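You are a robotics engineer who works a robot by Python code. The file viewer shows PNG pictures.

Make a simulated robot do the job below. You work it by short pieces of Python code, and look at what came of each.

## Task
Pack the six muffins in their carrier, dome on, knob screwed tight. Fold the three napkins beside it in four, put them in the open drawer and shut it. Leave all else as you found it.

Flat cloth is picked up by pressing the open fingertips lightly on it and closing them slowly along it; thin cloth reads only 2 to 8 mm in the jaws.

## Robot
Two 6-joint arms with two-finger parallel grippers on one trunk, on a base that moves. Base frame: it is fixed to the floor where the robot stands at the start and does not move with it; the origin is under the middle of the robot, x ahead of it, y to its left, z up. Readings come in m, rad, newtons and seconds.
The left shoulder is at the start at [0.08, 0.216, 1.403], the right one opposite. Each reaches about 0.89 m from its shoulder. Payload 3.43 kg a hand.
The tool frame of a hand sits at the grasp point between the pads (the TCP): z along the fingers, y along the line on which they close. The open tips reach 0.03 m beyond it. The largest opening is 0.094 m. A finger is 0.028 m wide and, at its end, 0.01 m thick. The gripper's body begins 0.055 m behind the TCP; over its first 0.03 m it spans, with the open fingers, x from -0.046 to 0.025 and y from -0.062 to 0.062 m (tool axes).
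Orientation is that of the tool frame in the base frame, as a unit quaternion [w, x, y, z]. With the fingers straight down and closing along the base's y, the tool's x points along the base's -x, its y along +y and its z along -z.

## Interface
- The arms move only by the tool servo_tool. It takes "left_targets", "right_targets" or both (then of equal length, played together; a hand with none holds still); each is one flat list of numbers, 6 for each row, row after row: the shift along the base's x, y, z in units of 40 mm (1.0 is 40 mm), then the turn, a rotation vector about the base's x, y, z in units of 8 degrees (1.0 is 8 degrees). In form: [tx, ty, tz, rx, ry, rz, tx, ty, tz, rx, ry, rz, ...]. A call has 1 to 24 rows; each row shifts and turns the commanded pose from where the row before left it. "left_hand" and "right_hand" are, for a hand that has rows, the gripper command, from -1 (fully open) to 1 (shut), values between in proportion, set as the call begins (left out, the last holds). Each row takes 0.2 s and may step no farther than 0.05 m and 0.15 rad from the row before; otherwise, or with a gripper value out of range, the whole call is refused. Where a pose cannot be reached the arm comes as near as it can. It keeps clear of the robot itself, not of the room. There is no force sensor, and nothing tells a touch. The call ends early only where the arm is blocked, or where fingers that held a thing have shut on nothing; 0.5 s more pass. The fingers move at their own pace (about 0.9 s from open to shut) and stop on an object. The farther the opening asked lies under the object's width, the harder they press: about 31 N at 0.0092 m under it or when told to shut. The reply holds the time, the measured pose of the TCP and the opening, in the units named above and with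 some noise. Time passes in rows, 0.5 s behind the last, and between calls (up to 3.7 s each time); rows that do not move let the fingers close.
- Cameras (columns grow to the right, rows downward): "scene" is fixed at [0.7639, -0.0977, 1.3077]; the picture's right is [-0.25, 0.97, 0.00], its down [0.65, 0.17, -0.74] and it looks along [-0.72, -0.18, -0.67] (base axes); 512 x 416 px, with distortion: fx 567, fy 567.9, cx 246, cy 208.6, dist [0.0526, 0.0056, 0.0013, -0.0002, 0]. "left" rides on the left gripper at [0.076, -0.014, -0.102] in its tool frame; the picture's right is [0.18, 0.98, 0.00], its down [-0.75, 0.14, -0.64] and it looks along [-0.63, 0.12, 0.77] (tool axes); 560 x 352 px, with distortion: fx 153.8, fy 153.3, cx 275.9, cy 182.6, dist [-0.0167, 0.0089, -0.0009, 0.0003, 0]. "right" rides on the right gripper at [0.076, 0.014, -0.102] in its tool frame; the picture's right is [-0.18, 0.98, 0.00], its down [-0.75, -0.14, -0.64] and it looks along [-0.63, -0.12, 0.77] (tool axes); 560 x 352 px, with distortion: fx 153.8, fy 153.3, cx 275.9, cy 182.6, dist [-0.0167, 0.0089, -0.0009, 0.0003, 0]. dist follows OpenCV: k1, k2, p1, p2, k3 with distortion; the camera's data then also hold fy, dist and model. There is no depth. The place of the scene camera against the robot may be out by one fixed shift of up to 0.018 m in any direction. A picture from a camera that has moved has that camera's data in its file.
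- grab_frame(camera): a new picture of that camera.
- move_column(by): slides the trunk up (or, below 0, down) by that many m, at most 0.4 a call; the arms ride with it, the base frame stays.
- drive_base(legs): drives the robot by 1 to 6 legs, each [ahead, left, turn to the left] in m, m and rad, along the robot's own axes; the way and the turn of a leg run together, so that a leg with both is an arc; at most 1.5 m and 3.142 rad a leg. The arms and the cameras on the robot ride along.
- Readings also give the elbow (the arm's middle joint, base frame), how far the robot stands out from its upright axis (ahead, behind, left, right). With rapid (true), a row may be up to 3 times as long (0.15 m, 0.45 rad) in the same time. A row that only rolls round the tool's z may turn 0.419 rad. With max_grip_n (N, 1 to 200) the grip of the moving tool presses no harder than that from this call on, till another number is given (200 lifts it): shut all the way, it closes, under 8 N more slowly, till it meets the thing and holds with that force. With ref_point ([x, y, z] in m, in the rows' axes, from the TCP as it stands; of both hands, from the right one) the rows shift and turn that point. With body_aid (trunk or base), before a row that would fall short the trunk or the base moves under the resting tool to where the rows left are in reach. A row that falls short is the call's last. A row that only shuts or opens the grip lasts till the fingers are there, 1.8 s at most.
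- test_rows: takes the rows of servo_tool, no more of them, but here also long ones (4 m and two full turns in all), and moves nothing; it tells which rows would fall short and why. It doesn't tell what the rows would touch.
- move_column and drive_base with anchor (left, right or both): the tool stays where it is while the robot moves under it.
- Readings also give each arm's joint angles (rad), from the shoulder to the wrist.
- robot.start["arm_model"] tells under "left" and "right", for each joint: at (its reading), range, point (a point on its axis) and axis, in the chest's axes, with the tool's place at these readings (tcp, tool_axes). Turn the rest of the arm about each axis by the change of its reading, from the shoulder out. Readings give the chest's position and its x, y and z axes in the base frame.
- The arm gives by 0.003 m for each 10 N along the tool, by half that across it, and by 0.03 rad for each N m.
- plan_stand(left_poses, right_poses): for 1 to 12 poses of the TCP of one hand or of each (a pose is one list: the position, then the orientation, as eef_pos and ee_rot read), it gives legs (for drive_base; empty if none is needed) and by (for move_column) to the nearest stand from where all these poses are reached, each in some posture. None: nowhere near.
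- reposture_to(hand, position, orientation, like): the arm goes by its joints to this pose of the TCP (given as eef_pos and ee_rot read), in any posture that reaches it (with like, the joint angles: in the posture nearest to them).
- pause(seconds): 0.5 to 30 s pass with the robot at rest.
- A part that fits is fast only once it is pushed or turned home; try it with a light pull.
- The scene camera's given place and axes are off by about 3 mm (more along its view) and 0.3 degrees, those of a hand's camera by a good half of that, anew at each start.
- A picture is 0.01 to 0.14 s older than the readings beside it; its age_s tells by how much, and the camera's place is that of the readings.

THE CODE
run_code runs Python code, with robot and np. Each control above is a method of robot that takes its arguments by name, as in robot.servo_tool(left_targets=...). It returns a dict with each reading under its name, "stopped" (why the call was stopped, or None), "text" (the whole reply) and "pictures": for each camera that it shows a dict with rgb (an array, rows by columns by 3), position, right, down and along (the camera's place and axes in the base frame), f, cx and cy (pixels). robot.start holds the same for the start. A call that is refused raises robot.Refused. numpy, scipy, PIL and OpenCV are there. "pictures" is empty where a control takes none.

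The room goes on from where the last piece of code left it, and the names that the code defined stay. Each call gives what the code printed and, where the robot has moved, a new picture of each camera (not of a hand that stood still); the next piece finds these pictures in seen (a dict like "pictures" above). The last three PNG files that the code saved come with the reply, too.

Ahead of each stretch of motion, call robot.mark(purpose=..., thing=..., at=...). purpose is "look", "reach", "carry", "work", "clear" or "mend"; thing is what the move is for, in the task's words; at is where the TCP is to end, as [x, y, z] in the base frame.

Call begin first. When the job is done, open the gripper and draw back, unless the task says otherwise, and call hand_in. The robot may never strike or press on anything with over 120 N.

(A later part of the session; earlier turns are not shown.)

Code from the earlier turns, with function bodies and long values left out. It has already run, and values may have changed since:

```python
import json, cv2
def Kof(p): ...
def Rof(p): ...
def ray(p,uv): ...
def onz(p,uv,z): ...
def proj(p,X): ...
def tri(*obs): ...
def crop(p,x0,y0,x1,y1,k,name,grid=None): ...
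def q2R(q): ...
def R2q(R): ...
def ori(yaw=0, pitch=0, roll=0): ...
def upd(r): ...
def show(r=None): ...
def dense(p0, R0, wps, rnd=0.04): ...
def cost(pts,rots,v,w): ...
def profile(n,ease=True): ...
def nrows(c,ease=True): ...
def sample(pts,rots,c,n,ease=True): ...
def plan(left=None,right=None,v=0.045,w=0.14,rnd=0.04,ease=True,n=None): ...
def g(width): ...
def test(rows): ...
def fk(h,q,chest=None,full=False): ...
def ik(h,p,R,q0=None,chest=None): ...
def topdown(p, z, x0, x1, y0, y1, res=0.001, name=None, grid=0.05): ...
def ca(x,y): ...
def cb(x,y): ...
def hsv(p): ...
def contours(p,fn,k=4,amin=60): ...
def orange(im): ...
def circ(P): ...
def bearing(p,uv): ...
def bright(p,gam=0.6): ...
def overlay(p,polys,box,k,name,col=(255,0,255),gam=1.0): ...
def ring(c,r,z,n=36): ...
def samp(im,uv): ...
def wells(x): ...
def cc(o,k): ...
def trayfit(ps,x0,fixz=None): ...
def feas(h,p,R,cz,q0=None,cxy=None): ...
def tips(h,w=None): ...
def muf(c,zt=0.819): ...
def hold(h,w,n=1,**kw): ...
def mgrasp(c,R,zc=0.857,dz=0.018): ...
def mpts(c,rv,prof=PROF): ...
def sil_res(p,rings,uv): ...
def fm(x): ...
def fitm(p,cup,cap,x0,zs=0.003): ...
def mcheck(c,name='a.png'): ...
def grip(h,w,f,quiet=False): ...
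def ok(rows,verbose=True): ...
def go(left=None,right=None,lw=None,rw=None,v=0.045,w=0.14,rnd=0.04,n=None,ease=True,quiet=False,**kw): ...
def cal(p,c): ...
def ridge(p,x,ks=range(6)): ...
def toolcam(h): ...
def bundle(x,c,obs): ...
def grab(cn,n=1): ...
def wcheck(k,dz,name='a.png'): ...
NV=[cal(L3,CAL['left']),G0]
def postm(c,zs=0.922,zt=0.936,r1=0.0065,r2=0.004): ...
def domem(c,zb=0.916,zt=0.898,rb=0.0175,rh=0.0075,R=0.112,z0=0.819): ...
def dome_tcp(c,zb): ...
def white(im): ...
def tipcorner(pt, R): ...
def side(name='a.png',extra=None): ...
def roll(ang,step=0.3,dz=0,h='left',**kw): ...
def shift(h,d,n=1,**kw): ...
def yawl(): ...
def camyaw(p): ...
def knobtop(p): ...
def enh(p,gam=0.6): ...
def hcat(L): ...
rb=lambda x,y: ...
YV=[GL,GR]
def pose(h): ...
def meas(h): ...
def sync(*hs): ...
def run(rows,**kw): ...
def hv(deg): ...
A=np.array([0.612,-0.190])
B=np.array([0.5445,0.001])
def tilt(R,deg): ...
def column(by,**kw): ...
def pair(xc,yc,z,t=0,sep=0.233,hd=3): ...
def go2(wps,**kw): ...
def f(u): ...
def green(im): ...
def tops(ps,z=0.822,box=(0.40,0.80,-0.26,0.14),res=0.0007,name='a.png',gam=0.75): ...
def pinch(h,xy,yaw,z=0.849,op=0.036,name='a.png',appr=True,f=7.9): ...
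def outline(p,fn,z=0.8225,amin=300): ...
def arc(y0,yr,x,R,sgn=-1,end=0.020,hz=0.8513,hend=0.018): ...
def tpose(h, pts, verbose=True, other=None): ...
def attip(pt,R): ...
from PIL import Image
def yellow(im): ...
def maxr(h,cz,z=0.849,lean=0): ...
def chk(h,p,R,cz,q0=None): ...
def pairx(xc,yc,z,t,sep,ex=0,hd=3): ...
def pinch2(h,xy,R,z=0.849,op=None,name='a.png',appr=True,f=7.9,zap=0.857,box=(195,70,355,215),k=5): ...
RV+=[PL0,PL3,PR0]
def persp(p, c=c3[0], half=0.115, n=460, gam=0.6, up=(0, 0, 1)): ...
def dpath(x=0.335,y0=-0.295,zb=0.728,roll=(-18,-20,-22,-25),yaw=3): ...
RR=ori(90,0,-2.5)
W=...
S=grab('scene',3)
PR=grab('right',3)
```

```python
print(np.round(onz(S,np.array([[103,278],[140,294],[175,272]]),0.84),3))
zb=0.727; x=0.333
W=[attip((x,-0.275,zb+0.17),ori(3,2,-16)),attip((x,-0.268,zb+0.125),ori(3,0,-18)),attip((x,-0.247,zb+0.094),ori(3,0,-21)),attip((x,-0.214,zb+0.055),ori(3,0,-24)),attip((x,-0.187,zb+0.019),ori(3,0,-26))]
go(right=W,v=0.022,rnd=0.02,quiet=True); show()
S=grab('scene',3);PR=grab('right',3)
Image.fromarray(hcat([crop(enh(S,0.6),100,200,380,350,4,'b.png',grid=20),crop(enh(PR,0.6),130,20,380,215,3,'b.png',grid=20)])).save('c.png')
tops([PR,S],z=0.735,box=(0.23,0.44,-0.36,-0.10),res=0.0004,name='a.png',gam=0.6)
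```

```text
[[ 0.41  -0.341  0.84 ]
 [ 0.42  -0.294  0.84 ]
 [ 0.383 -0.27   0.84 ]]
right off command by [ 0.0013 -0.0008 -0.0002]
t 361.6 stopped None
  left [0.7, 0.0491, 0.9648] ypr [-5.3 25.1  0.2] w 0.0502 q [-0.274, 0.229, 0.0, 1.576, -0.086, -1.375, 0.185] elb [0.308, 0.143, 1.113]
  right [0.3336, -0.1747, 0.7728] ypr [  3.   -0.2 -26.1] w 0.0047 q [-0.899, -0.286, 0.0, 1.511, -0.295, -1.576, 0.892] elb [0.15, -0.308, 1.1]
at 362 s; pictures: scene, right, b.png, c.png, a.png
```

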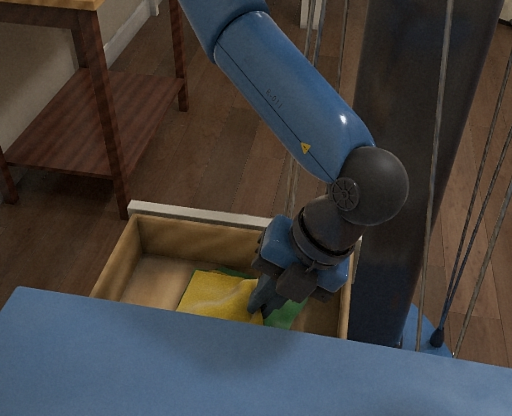

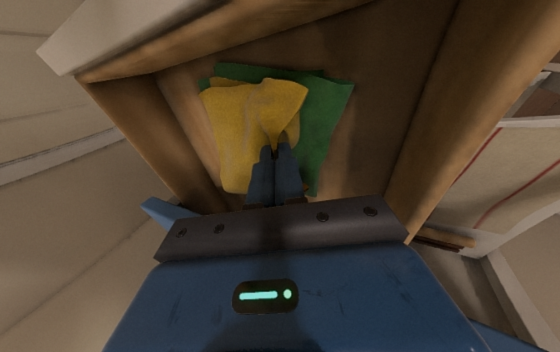

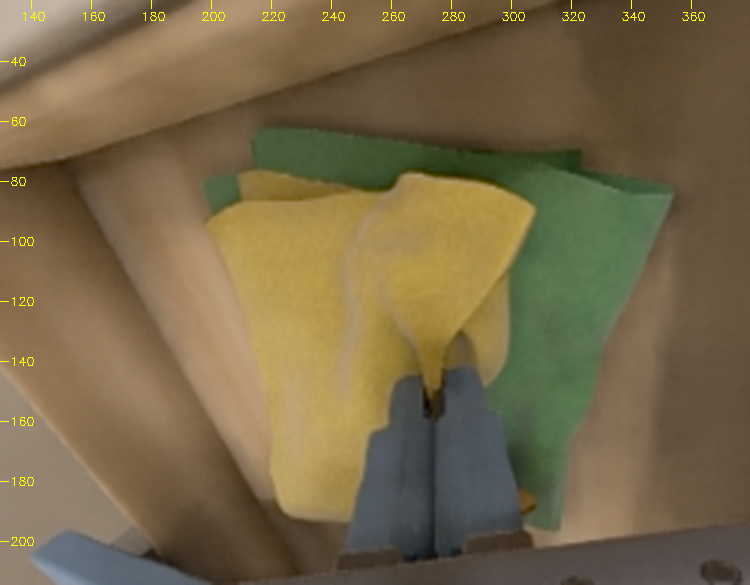

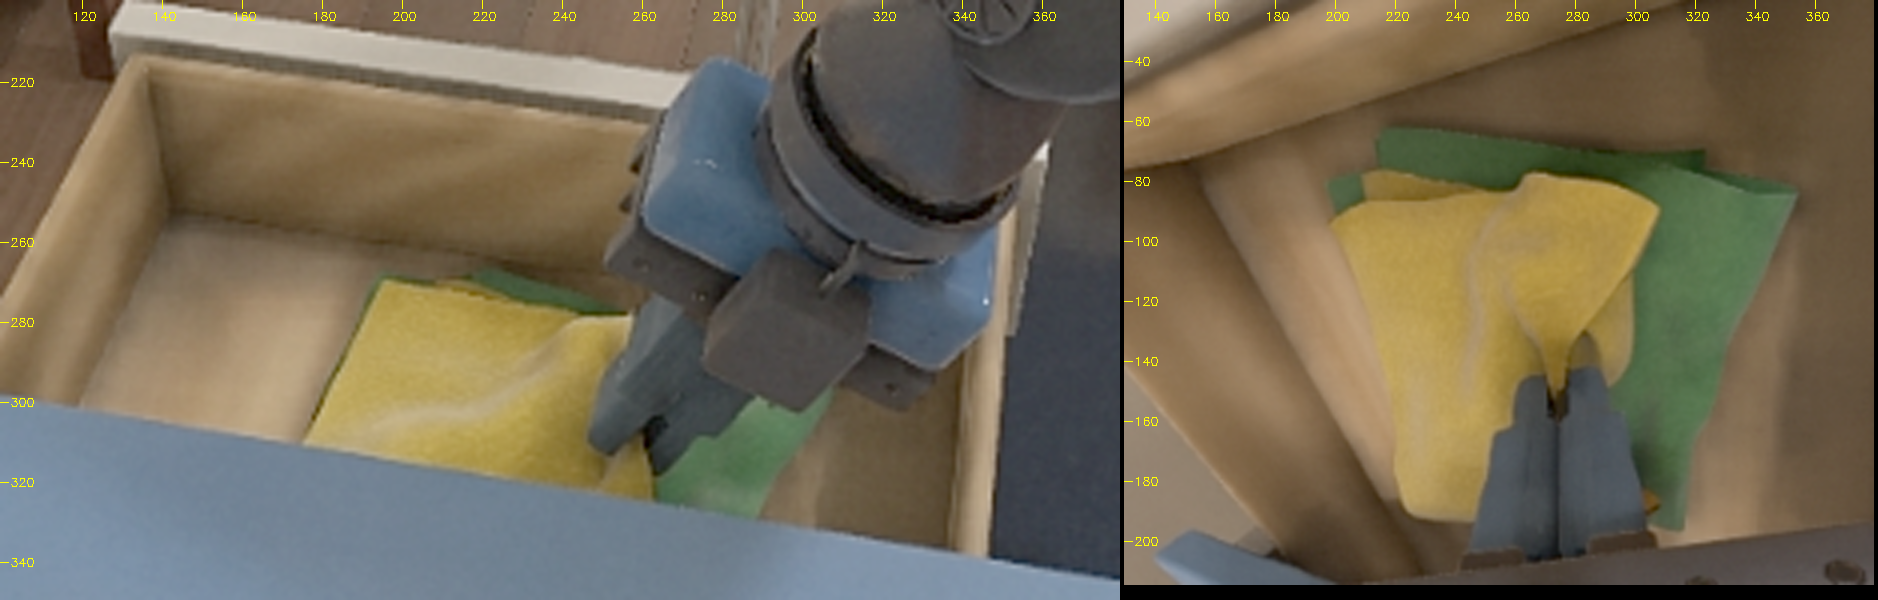

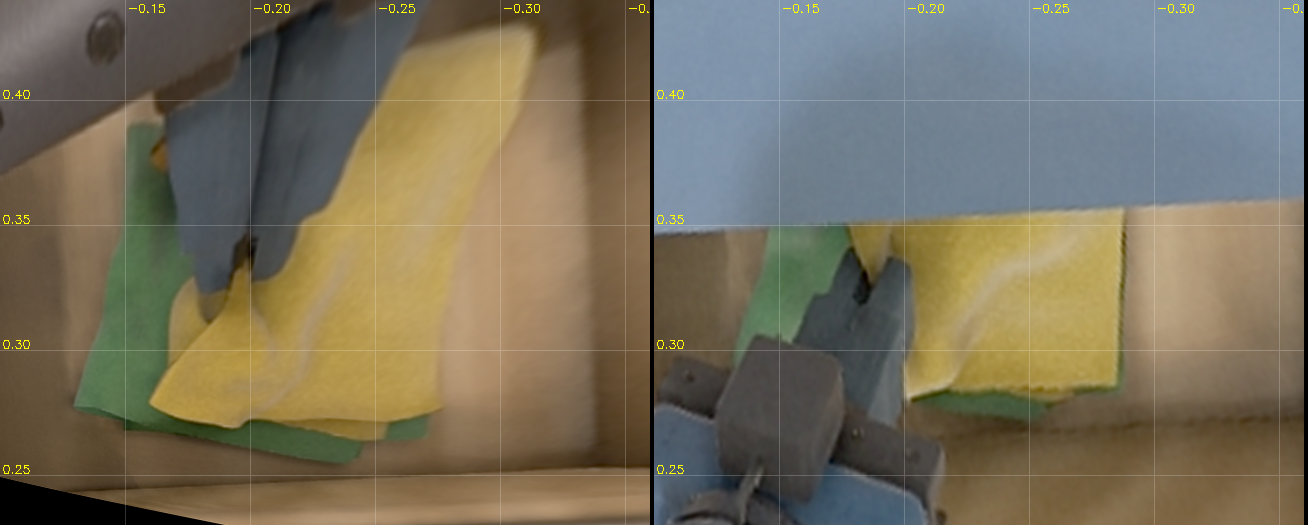

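```python
robot.mark(purpose='clear',thing='yellow napkin in the drawer',at=[0.35,-0.2,0.90])
R_=ori(3,0,-26)
rows=plan(right=[attip((x,-0.157,zb+0.018),R_),attip((x,-0.155,zb+0.06),ori(3,0,-22)),([0.35,-0.2,0.90],ori(3,0,-8))],v=0.03,rnd=0.01)
rows['right']=np.vstack([np.zeros((2,6)),rows['right']]); print(len(rows['right']),ok(rows))
if ok(rows): run(rows,rw=0.022,max_grip_n=200,quiet=True); show()
S=grab('scene',4);PR=grab('right',6)
Image.fromarray(hcat([crop(enh(S,0.6),100,200,380,350,4,'b.png',grid=20),crop(enh(PR,0.6),160,10,380,160,4,'b.png',grid=20)])).save('b.png')
tops([PR,S],z=0.735,box=(0.23,0.44,-0.36,-0.10),res=0.0004,name='a.png',gam=0.6)
```

```text
9 True
right off command by [ 0.0008 -0.0013  0.0004]
t 364.5 stopped None
  left [0.6999, 0.049, 0.9648] ypr [-5.3 25.1  0.2] w 0.0502 q [-0.274, 0.229, 0.0, 1.576, -0.086, -1.375, 0.185] elb [0.308, 0.143, 1.113]
  right [0.3508, -0.2013, 0.9004] ypr [ 2.9  0.  -8. ] w 0.0217 q [-0.49, -0.501, 0.0, 2.129, -0.127, -1.688, 0.424] elb [0.067, -0.322, 1.122]
at 364 s; pictures: scene, right, a.png
```

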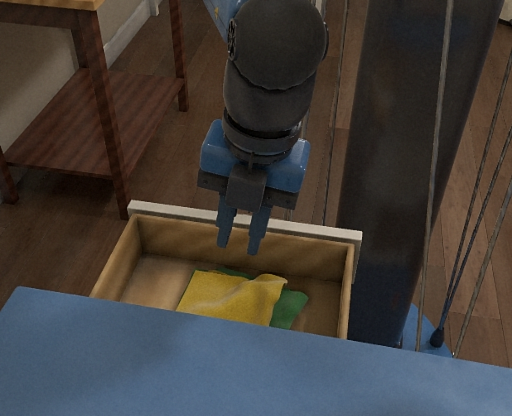

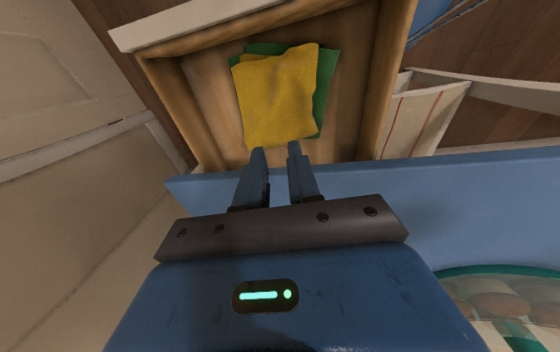

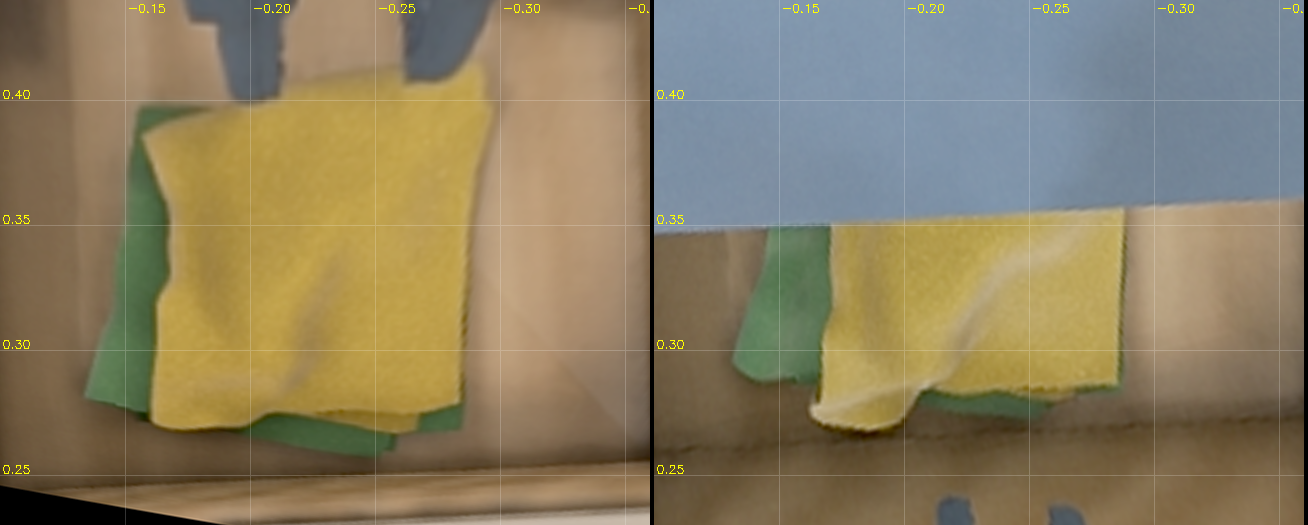

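```python
PL=grab('left',16); RV.append(PL)
PI={}
T=[]
for i in (11,17,7,12,2,0):
    im,info=persp(RV[i],n=600,half=0.105,gam=0.6); PI[i]=info; im=im.copy(); cv2.putText(im,str(i),(5,25),0,0.9,(255,255,0),2)
    for g in range(100,600,100):
        cv2.line(im,(g,0),(g,8),(255,255,0),1); cv2.line(im,(0,g),(8,g),(255,255,0),1)
    T.append(im)
Image.fromarray(np.vstack([np.hstack(T[:3]),np.hstack(T[3:])])).save('a.png')
print(len(NV))
T=[]
for i,p in enumerate(list(NV)+list(YV)):
    im,info=persp(p,n=400,half=0.105,gam=0.6); im=im.copy(); cv2.putText(im,'N%d'%i,(5,25),0,0.9,(255,255,0),2); T.append(im); print(i,np.round(p['position'],3))
while len(T)%4: T.append(np.zeros_like(T[0]))
Image.fromarray(np.vstack([np.hstack(T[i:i+4]) for i in range(0,len(T),4)])).save('b.png')
```

```text
6
0 [0.436 0.025 1.188]
1 [ 0.651 -0.106  0.977]
2 [ 0.667 -0.113  0.93 ]
3 [0.65  0.115 0.937]
4 [ 0.683 -0.033  0.985]
5 [0.827 0.245 1.065]
6 [ 0.514 -0.072  1.034]
7 [ 0.614 -0.302  1.033]
at 364 s; pictures: a.png, b.png
```

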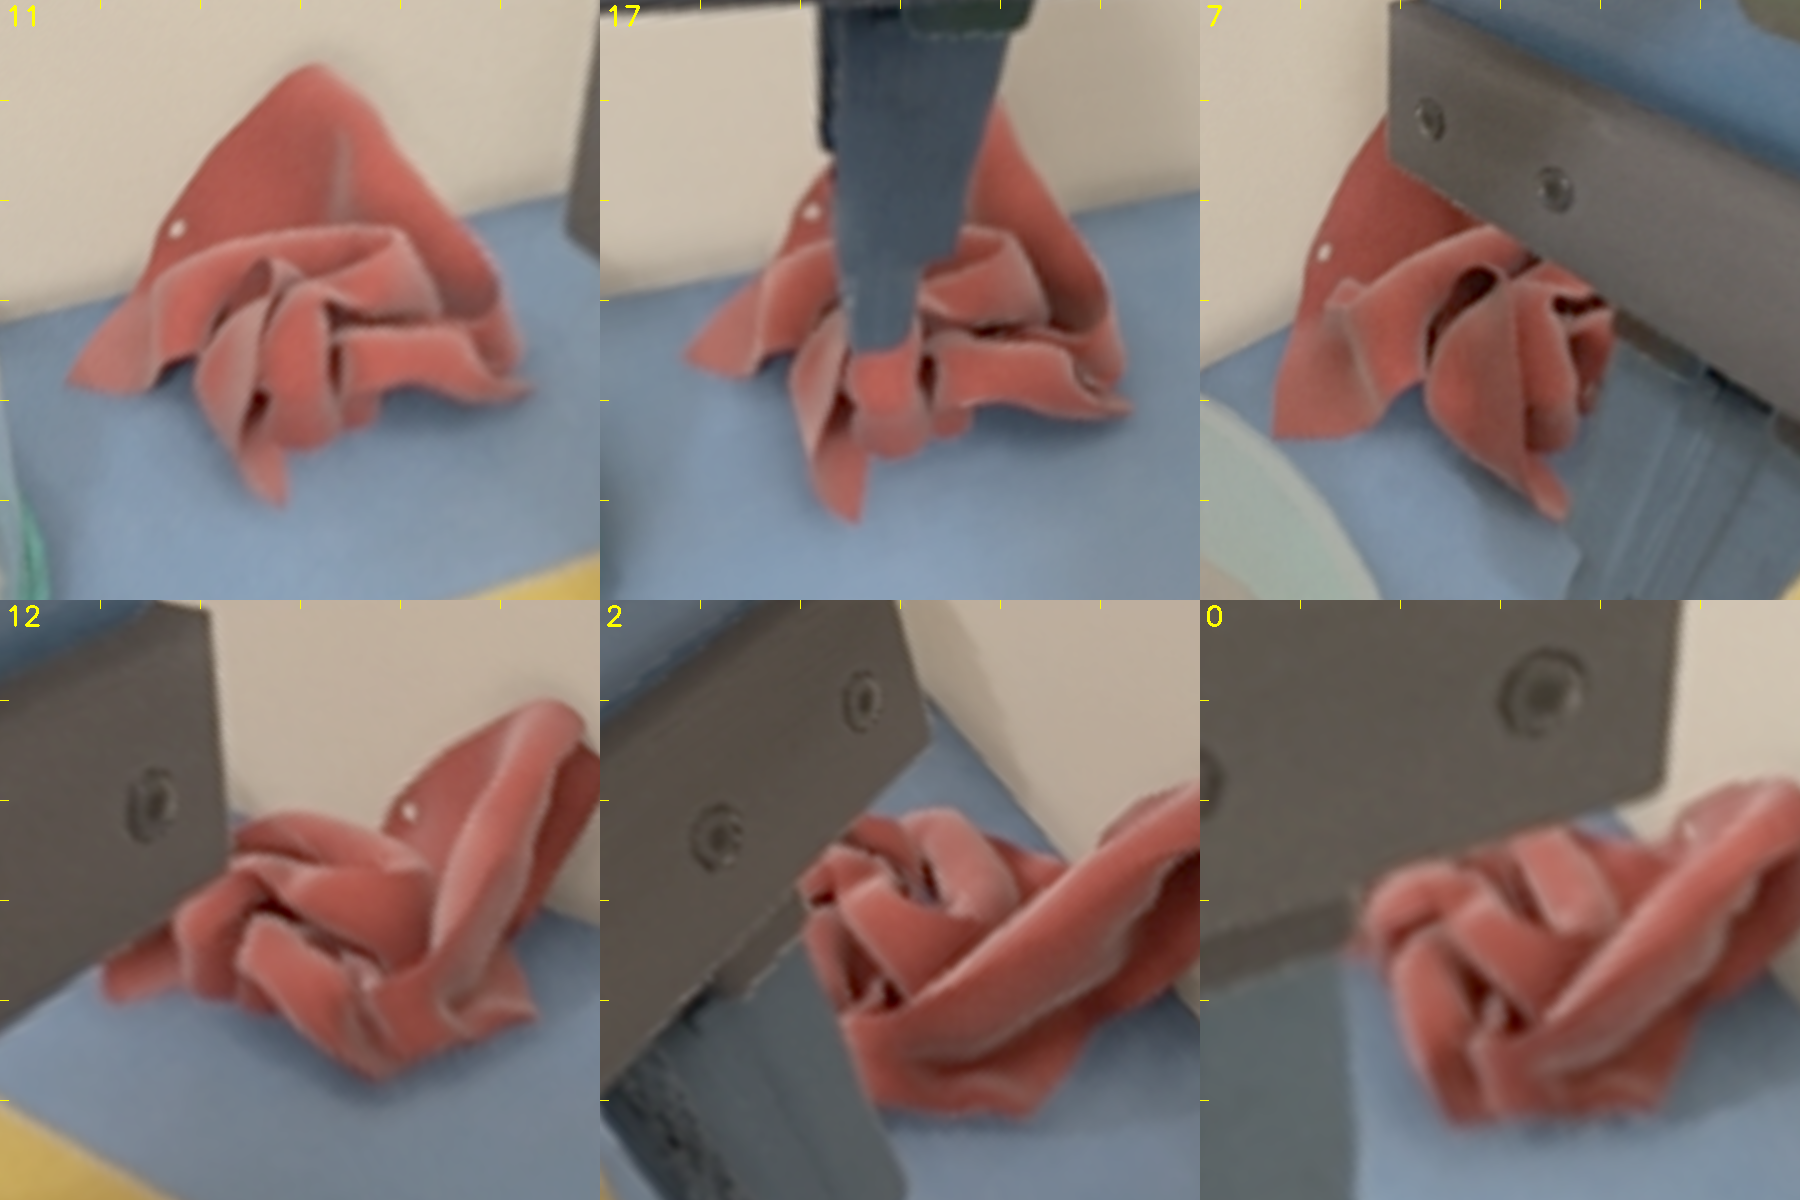

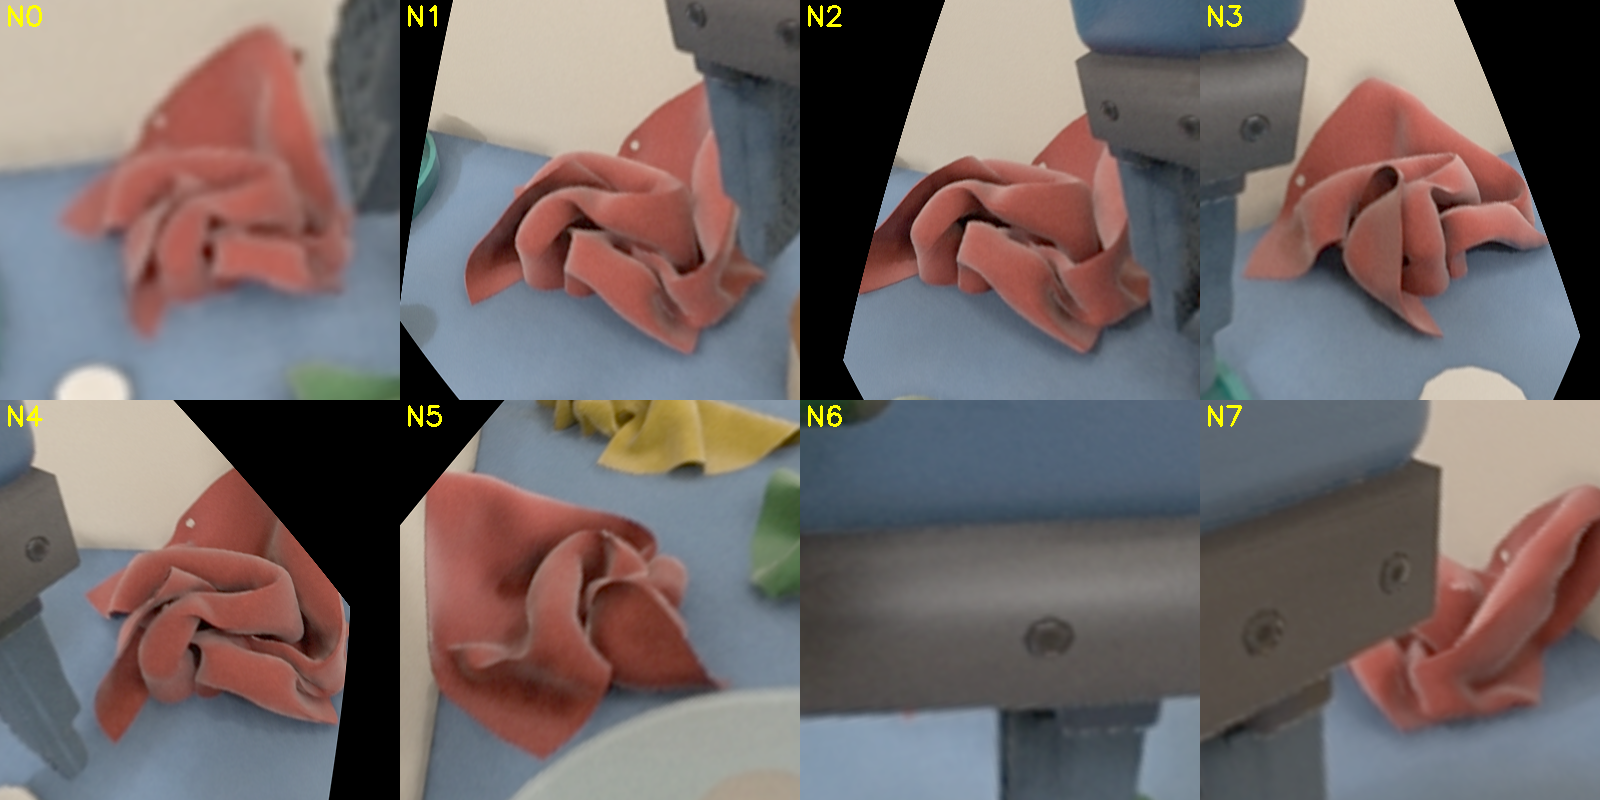

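```python
def pray(info,u,v):
    o,c,r,dn,half,n=info; W=c+(-half+2*half*u/(n-1))*r+(-half+2*half*v/(n-1))*dn; d=W-o; return o,d/np.linalg.norm(d)
def ptri(obs):
    A=np.zeros((3,3));b=np.zeros(3)
    for o,d in obs: M=np.eye(3)-np.outer(d,d); A+=M; b+=M@o
    X=np.linalg.solve(A,b); return np.round(X,4),np.round([np.linalg.norm((np.eye(3)-np.outer(d,d))@(X-o)) for o,d in obs],4)
def multi(vs,c,half,n=500,name='a.png',cols=3,gam=0.6):
    T=[];I=[]
    for i,p in enumerate(vs):
        im,info=persp(p,np.array(c),half=half,n=n,gam=gam); im=im.copy(); I.append(info); cv2.putText(im,str(i),(5,25),0,0.9,(255,255,0),2)
        for g in range(100,n,100):
            cv2.line(im,(g,0),(g,8),(255,255,0),1); cv2.line(im,(0,g),(8,g),(255,255,0),1)
        T.append(im)
    while len(T)%cols: T.append(np.zeros_like(T[0]))
    Image.fromarray(np.vstack([np.hstack(T[i:i+cols]) for i in range(0,len(T),cols)])).save(name); return I
VS=[NV[1],NV[4],RV[17],NV[3],RV[7],NV[5]]
I1=multi(VS,[0.775,0.01,0.835],0.05,name='a.png')
VS4=[NV[1],NV[2],NV[4],RV[17],RV[2],RV[3]]
I4=multi(VS4,[0.79,-0.075,0.835],0.055,name='b.png')
```

```text
at 364 s; pictures: a.png, b.png
```

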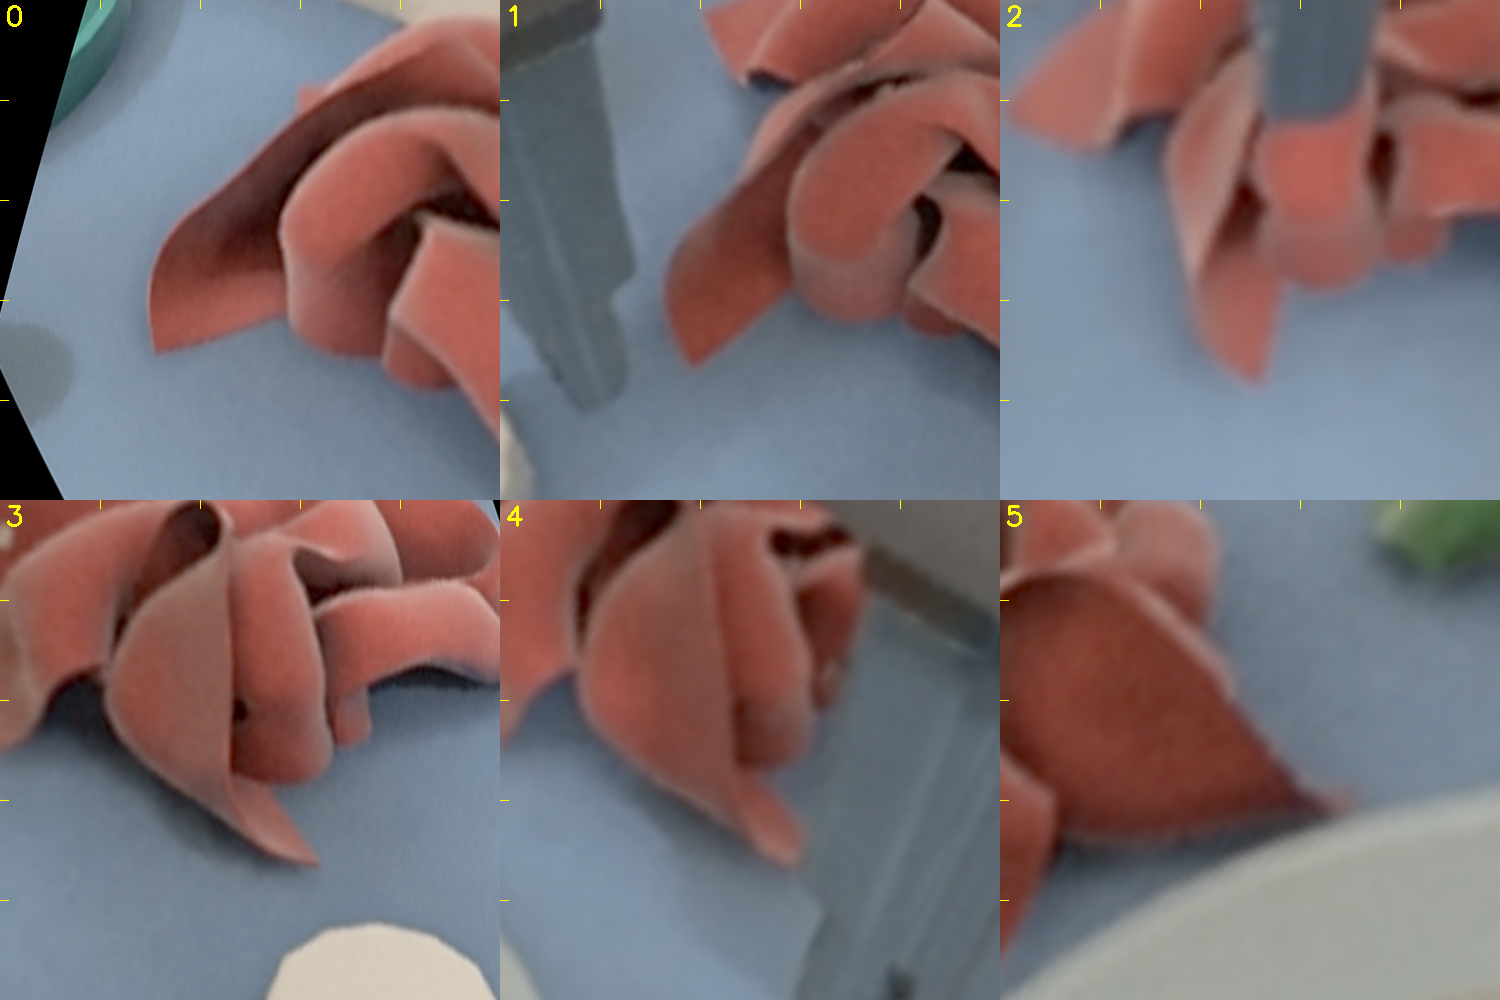

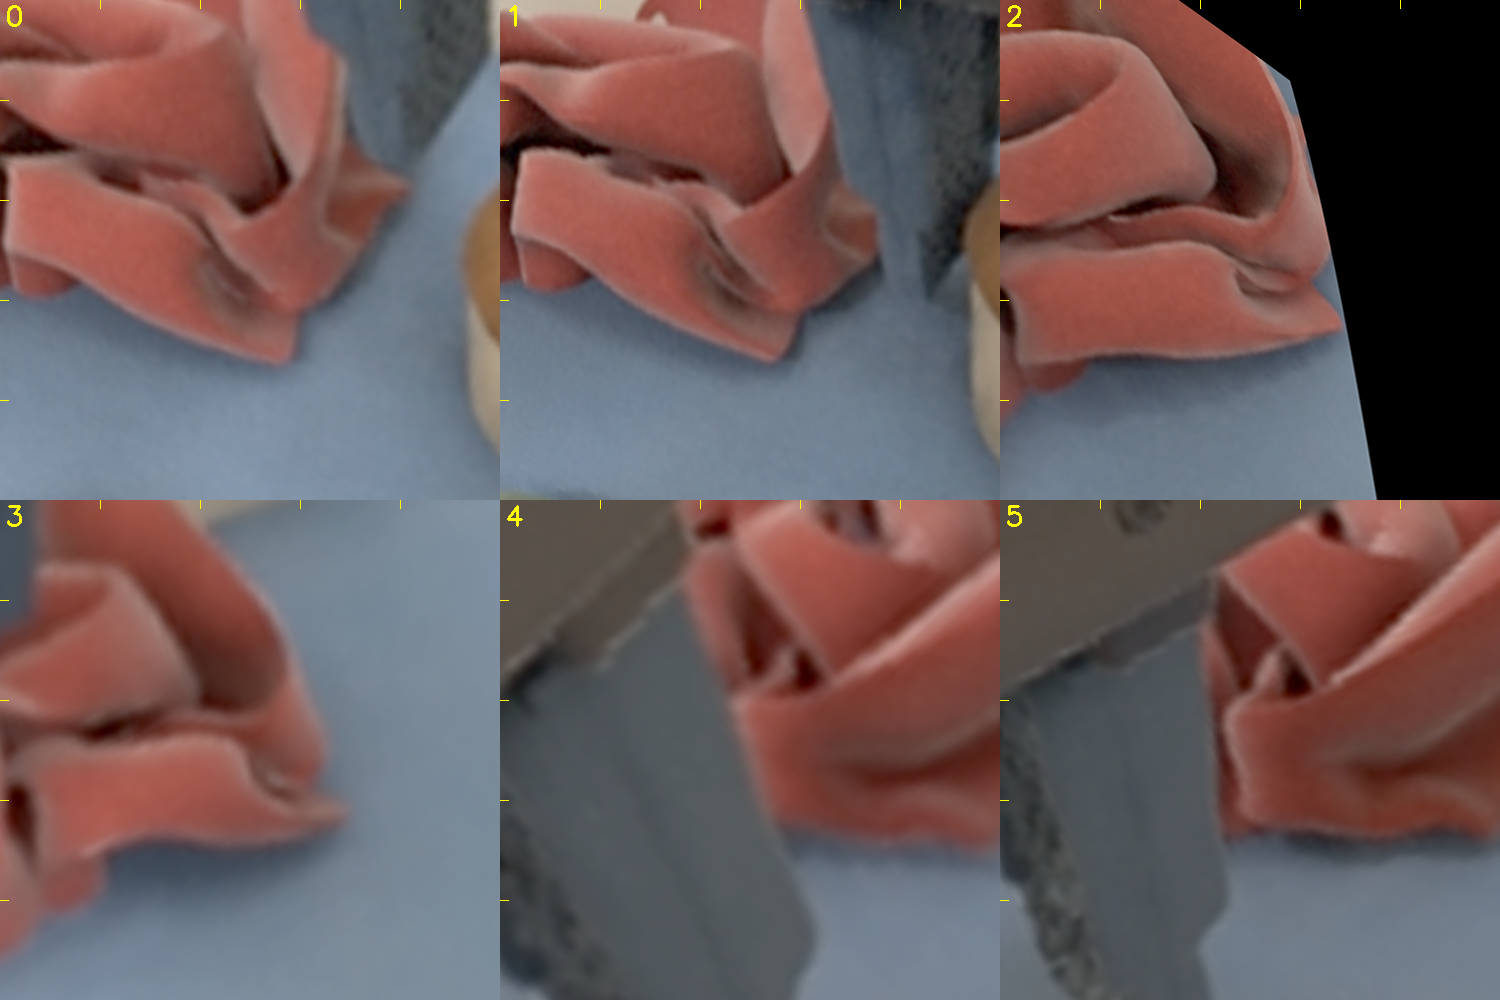

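```python
print('R1',ptri([pray(I1[i],*uv) for i,uv in enumerate([(157,353),(195,368),(262,385),(318,365),(295,367)])]))
def plane(info,u,v,z):
    o,d=pray(info,u,v); return np.round(o+d*(z-o[2])/d[2],4)
print('edge',[plane(I1[i],*uv,0.823) for i,uv in enumerate([(285,316),(290,290),(283,285)])])
print('rise1',ptri([pray(I1[i],*uv) for i,uv in enumerate([(152,270),(167,280),(197,285),(232,305)])]))
print('rise2',ptri([pray(I1[i],*uv) for i,uv in ((0,(185,215)),(1,(200,215)),(3,(230,250)))]))
print('R4',ptri([pray(I4[i],*uv) for i,uv in enumerate([(290,362),(275,360),(342,323),(348,315)])]))
print('R4 2nd edge',ptri([pray(I4[i],*uv) for i,uv in enumerate([(298,313),(300,313),(310,283)])]))
print('R2',ptri([pray(PI[11],65,383),pray(PI[17],83,355),pray(PI[7],73,438)]))
print('R2 edge',ptri([pray(PI[11],147,390),pray(PI[17],150,375),pray(PI[7],165,432)]))
```

```text
R1 (array([0.754 , 0.0133, 0.8188]), array([0.0019, 0.0009, 0.0018, 0.0025, 0.0046]))
edge [array([0.775 , 0.0002, 0.823 ]), array([0.7766, 0.0014, 0.823 ]), array([0.7753, 0.0029, 0.823 ])]
rise1 (array([0.763 , 0.0227, 0.8338]), array([0.0038, 0.0008, 0.004 , 0.0012]))
rise2 (array([0.7699, 0.0201, 0.8425]), array([0.0022, 0.0032, 0.0013]))
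R4 (array([ 0.7691, -0.088 ,  0.8256]), array([0.0006, 0.0012, 0.0014, 0.0004]))
R4 2nd edge (array([ 0.784 , -0.0877,  0.8241]), array([0.0005, 0.0009, 0.0004]))
R2 (array([0.8521, 0.0579, 0.8157]), array([0.0011, 0.001 , 0.0009]))
R2 edge (array([0.8295, 0.0347, 0.8194]), array([0.0009, 0.0007, 0.0014]))
at 364 s; pictures: none, as the robot has not moved
```

```python
hd=-29; e_=np.array(hv(hd)); n_=np.array(hv(hd+90))
G1=np.array([0.754,0.014])+0.004*e_+0.007*n_; print(G1)
L=[([*G1,0.935],ori(hd))]
Rw=[([0.42,-0.22,0.96],ori(35,6)),([0.56,-0.24,0.99],tilt(ori(75),8))]
print(chk('left',[*G1,0.849],ori(hd),1.395))
robot.mark(purpose='reach',thing='red napkin, near corner',at=[float(G1[0]),float(G1[1]),0.849])
go(left=L,right=Rw,lw=0.032,rw=0.034,v=0.045,quiet=True)
A=grab('left',6)
column(-0.062); show()
B=grab('left',6)
Image.fromarray(hcat([topdown(enh(p,0.6),0.822,0.72,0.84,-0.05,0.07,0.0002,grid=0.02) for p in (A,B)])).save('a.png')
Image.fromarray(hcat([crop(enh(p,0.6),200,70,360,215,5,'b.png',grid=20) for p in (A,B)])).save('b.png')
RV+=[A,B]
```

```text
[0.7609 0.0182]
(0.0, [-0.27, 0.86, 0.41, -0.0, -1.26, -0.24])
Traceback (most recent call last):
  File "code165", line 7, in <module>
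    go(left=L,right=Rw,lw=0.032,rw=0.034,v=0.045,quiet=True)
    ~~^^^^^^^^^^^^^^^^^^^^^^^^^^^^^^^^^^^^^^^^^^^^^^^^^^^^^^
  File "code31", line 11, in go
    r=run(rows,lw=lw,rw=rw,quiet=quiet,**kw)
  File "code70", line 17, in run
    r=run0(rows,**kw)
  File "code3", line 69, in run
    if lw is not None: a['left_hand']=g(lw)
                                      ~^^^^
TypeError: 'int' object is not callable
at 364 s; pictures: scene
```

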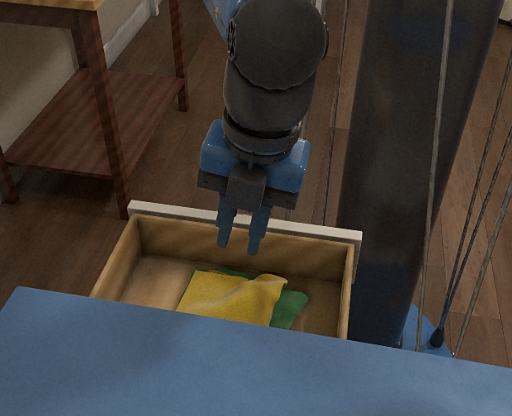

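```python
import linecache,types
src=''.join(linecache.getlines('code3')); print([l for l in src.split('\n') if l.startswith('def g(') or l.startswith('g=')])
for l in src.split('\n'):
    if l.startswith('def g(') or l.startswith('g='): exec(l,globals())
print(g(0),g(0.094),g(0.047))
def names(co):
    s=set(co.co_names)
    for c_ in co.co_consts:
        if isinstance(c_,types.CodeType): s|=names(c_)
    return s
G_=globals(); used={}
for k_,f_ in list(G_.items()):
    if isinstance(f_,types.FunctionType) and f_.__globals__ is G_:
        for nm in names(f_.__code__):
            if nm in G_ and not isinstance(G_[nm],(types.FunctionType,types.ModuleType,type)): used.setdefault(nm,[]).append(k_)
for k_,v_ in used.items(): print(k_,type(G_[k_]).__name__,v_[:6])
```

```text
['def g(width): return float(np.clip(1-2*width/0.094,-1,1))']
1.0 -1.0 0.0
c_ ndarray ['ray', 'proj', 'sample', 'topdown', 'circ', 'ring']
T list ['ray', 'fk', 'cal', 'camyaw']
RD Rotation ['ori', 'show', 'yawl', 'camyaw', 'fn']
ST dict ['upd', 'show', 'fk', 'ik', 'feas', 'tips']
CMD dict ['pose', 'run', 'sync', 'column']
r_ float ['cost', 'profile', 'test', 'ik', 'f', 'fm']
robot Robot ['test', 'grab0', 'run0', 'column', 'tpose']
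AM dict ['fk', 'ik']
x float ['ik', 'trayfit', 'fitm', 'bundle']
FI list ['ik']
fun ndarray ['ik', 'trayfit', 'fitm']
CAL dict ['grab', 'camyaw']
edge0 ndarray ['f']
edge1 ndarray ['f']
boss list ['f']
fp ndarray ['f']
HS dict ['f']
ZT float ['f']
L7 dict ['fm']
cap list ['fm']
cup list ['fm']
W list ['wcheck']
s dict ['toolcam']
P0 dict ['toolcam']
TCL dict ['bundle', 'camyaw']
views list ['bundle']
fl list ['bundle']
offD ndarray ['dome_tcp']
Rs Rotation ['dome_tcp']
PT ndarray ['side', 'knobtop']
at 364 s; pictures: none, as the robot has not moved
```

```python
robot.mark(purpose='reach',thing='red napkin, near corner',at=[float(G1[0]),float(G1[1]),0.849])
go(left=L,right=Rw,lw=0.032,rw=0.034,v=0.045,quiet=True)
A=grab('left',6)
column(-0.058); show()
B=grab('left',6)
Image.fromarray(hcat([topdown(enh(p,0.6),0.822,0.72,0.84,-0.05,0.07,0.0002,grid=0.02) for p in (A,B)])).save('a.png')
Image.fromarray(hcat([crop(enh(p,0.6),200,70,360,215,5,'b.png',grid=20) for p in (A,B)])).save('b.png')
RV+=[A,B]
```

```text
right off command by [ 0.0009 -0.0011 -0.0002]
t 368.5 stopped None
  left [0.7603, 0.0181, 0.8765] ypr [-29.4  -0.1   0.1] w 0.0322 q [-0.267, 0.771, 0.0, 0.649, -0.002, -1.422, -0.241] elb [0.463, 0.1, 1.166]
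  right [0.5608, -0.2412, 0.9322] ypr [74.9  1.8 -7.4] w 0.0338 q [-0.051, 0.0, 0.0, 1.998, -0.01, -1.866, -1.264] elb [0.229, -0.254, 1.037]
at 368 s; pictures: scene, right, left, a.png, b.png
```

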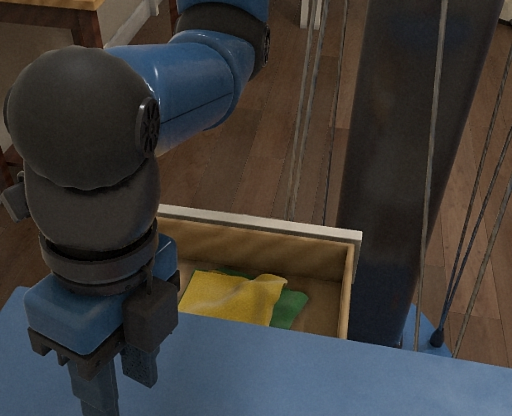

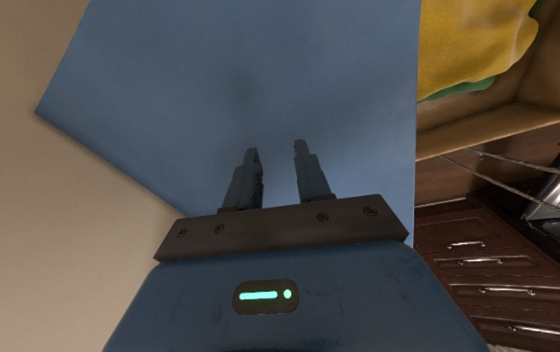

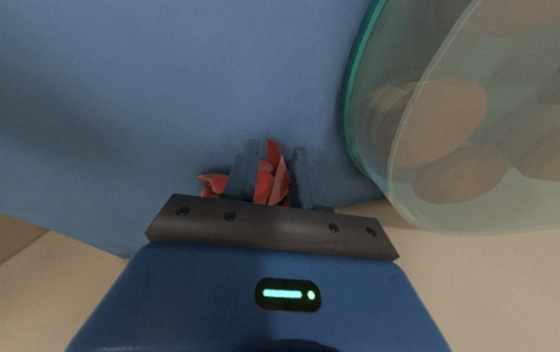

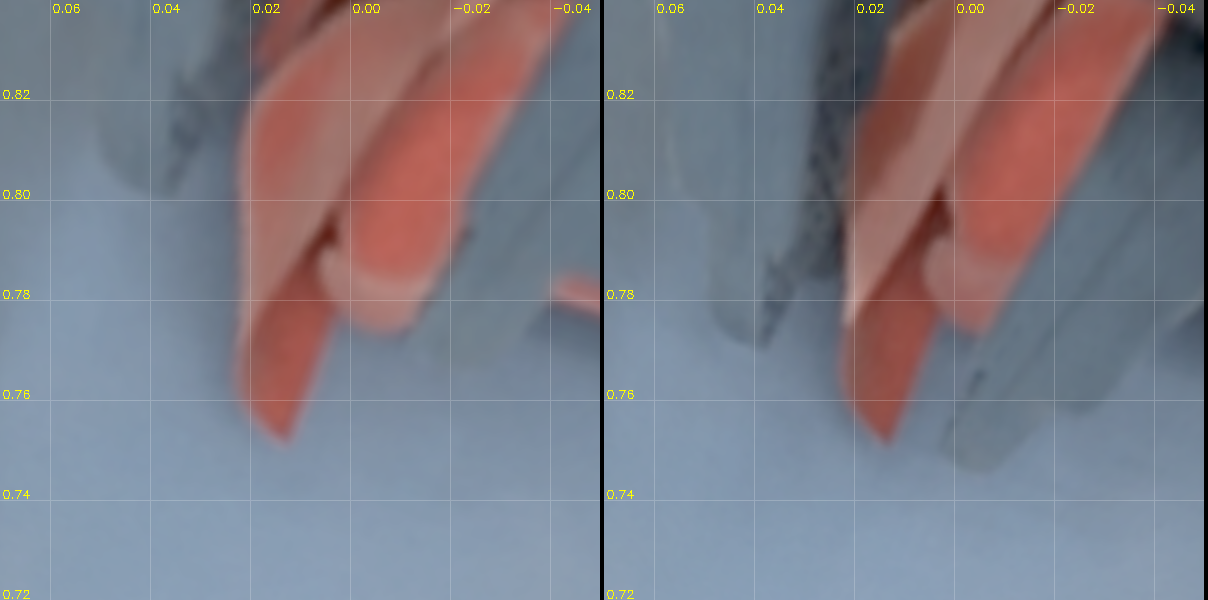

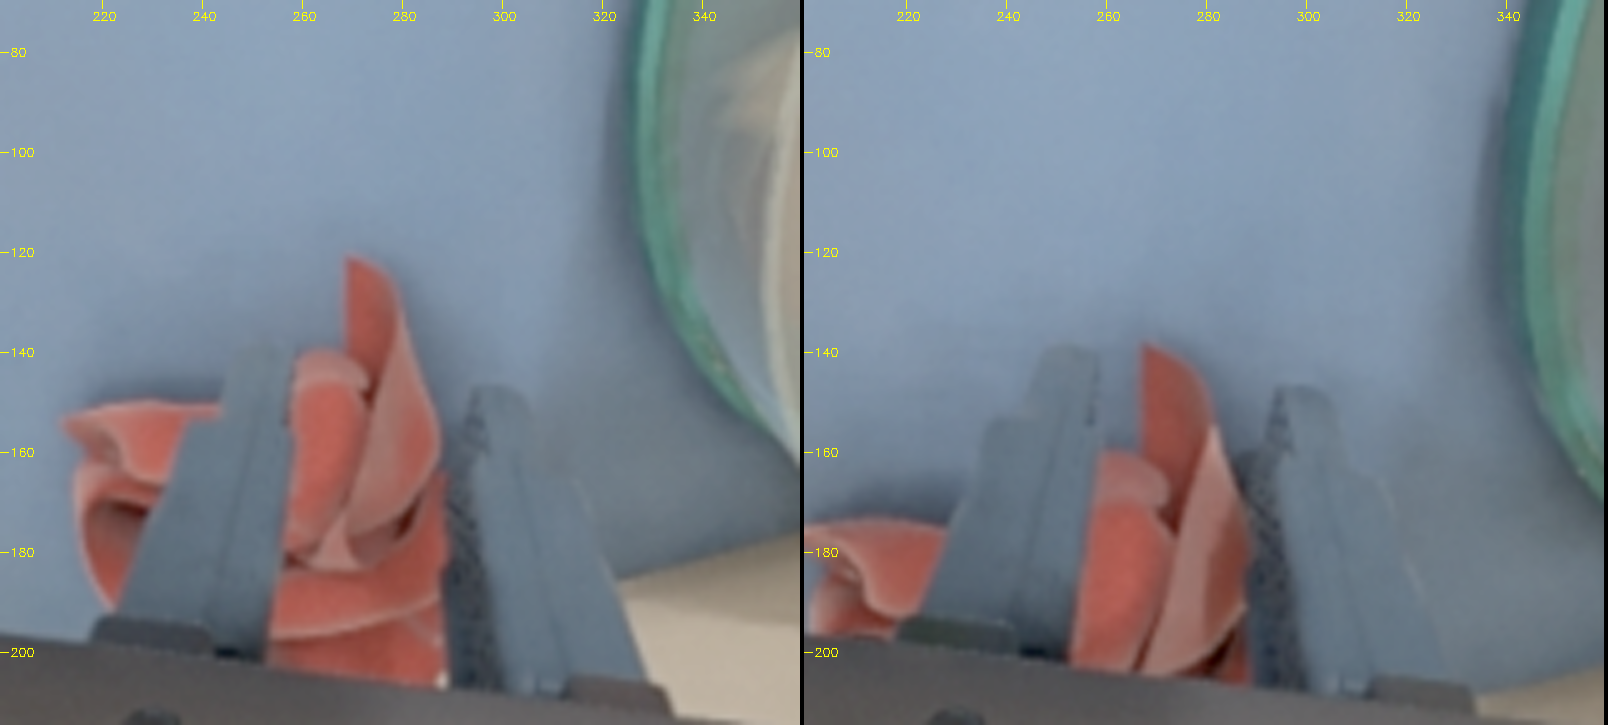

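```python
r=pinch2('left',[0.7595,0.0165],ori(-26),op=0.032)
```

```text
contact z 0.8496 width 0.0118
at 372 s; pictures: scene, left, a.png
```

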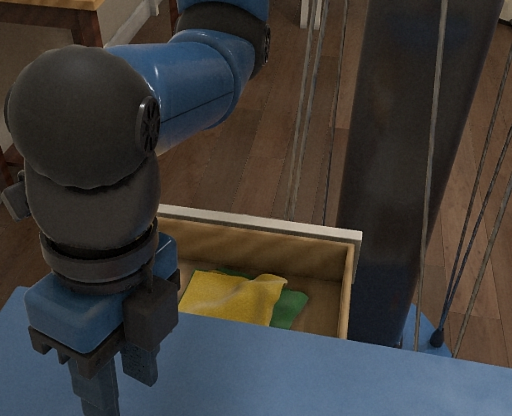

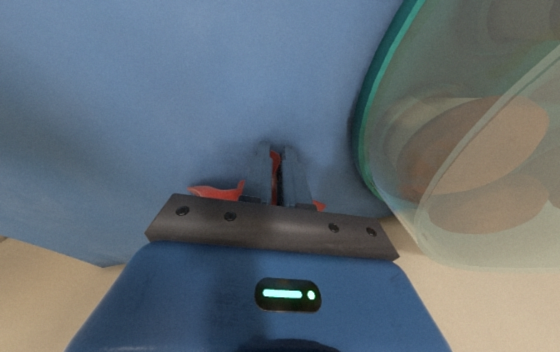

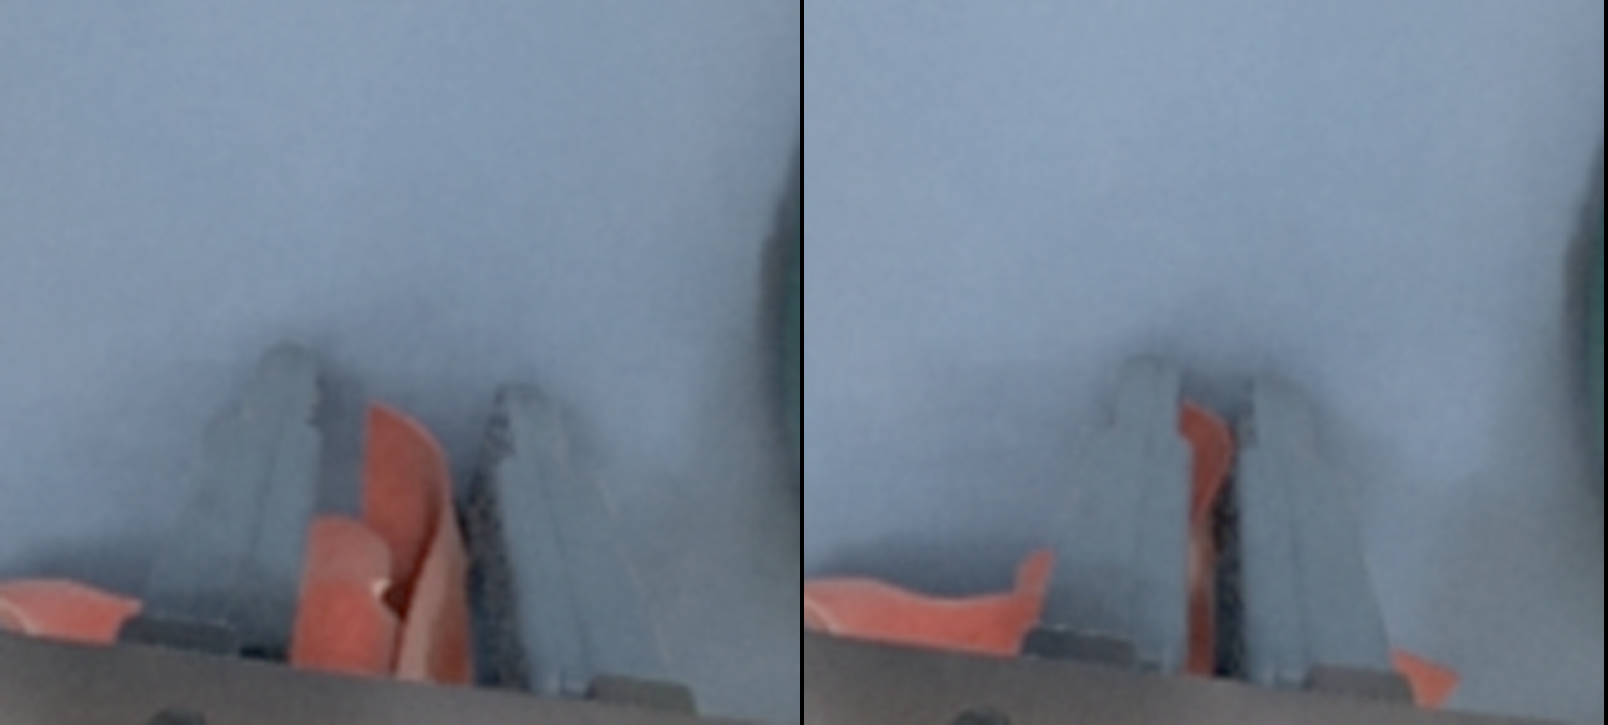

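```python
robot.mark(purpose='work',thing='red napkin: draw it out by its corner',at=[0.60,0.03,0.92])
r=go(left=[([0.752,0.018,0.868],ori(-26)),([0.72,0.02,0.885],ori(-26,-3))],v=0.02,rnd=0.015,quiet=True); show()
B=grab('left',4)
crop(enh(B,0.6),180,90,380,215,6,'b.png',grid=20);
```

```text
STOPPED stopped in row 5 (left hand): the held thing left the tool; the commanded pose is now the measured one
time_s: 373.4
left_eef_pos: [0.7259, 0.0192, 0.8812]
left_ee_rot: [-0.02, 0.229, 0.973, 0.007]
left_width: 0.0
left_joint angles: [-0.284, 0.639, 0.0, 0.911, -0.01, -1.588, -0.173]
left_elbow: [0.43, 0.105, 1.13]
right_eef_pos: [0.5607, -0.2415, 0.932]
right_ee_rot: [0.052, -0.606, 0.793, -0.042]
right_width: 0.0338
right_joint angles: [-0.049, 0.0, 0.0, 1.998, -0.01, -1.866, -1.264]
right_elbow: [0.229, -0.254, 1.037]
left joints allow a turn about the tool's z of: [2.793, -3.142]
trunk travel left (down, up): [-0.731, 0.109]
robot x, y, heading: [0.1133, -0.0414, -0.001]
stands out: [0.67, 0.39, 0.35, 0.35]
chest position: [0.1134, -0.0399, 1.3993]
chest axes: [[1.0, -0.0047, -0.0002], [0.0047, 1.0, 0.0], [0.0002, 0.0, 1.0]]
stopped in row 5 (left hand): the held thing left the tool; the commanded pose is now the measured one
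resync left [ 0.0059 -0.0008 -0.0038]
Traceback (most recent call last):
  File "code169", line 2, in <module>
    r=go(left=[([0.752,0.018,0.868],ori(-26)),([0.72,0.02,0.885],ori(-26,-3))],v=0.02,rnd=0.015,quiet=True); show()
  File "code31", line 12, in go
    if r['stopped']: raise RuntimeError('stopped')
                     ^^^^^^^^^^^^^^^^^^^^^^^^^^^^^
RuntimeError: stopped
at 373 s; pictures: scene, left
```

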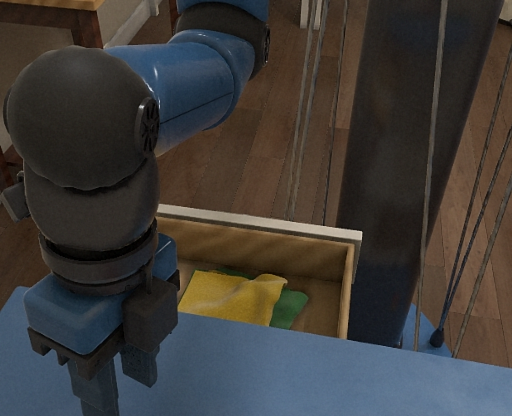

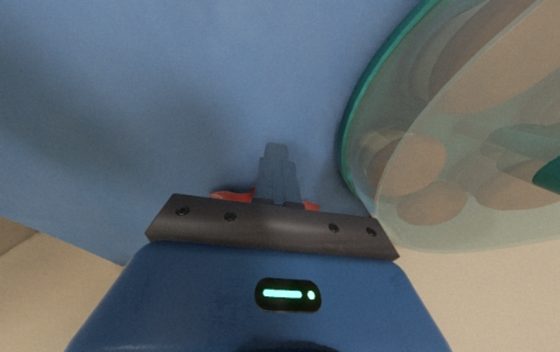

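```python
sync()
robot.mark(purpose='mend',thing='red napkin, near corner: grip again',at=[0.765,0.017,0.855])
go(left=[([0.757,0.018,0.882],ori(-26))],lw=0.034,max_grip_n=200,v=0.03,quiet=True); show()
B2=grab('left',8)
Image.fromarray(hcat([topdown(enh(p,0.6),0.822,0.72,0.84,-0.05,0.07,0.0002,grid=0.02) for p in (B,B2)])).save('a.png')
Image.fromarray(hcat([crop(enh(p,0.6),200,70,360,215,5,'b.png',grid=20) for p in (B,B2)])).save('b.png')
```

```text
t 374.3 stopped None
  left [0.7573, 0.0181, 0.8814] ypr [-25.9   0.1  -0.1] w 0.0341 q [-0.267, 0.742, 0.0, 0.723, 0.002, -1.463, -0.18] elb [0.456, 0.102, 1.157]
  right [0.5609, -0.2415, 0.9317] ypr [74.9  1.6 -7.5] w 0.0338 q [-0.049, 0.0, 0.0, 1.998, -0.01, -1.866, -1.264] elb [0.229, -0.254, 1.037]
at 374 s; pictures: scene, left, a.png, b.png
```

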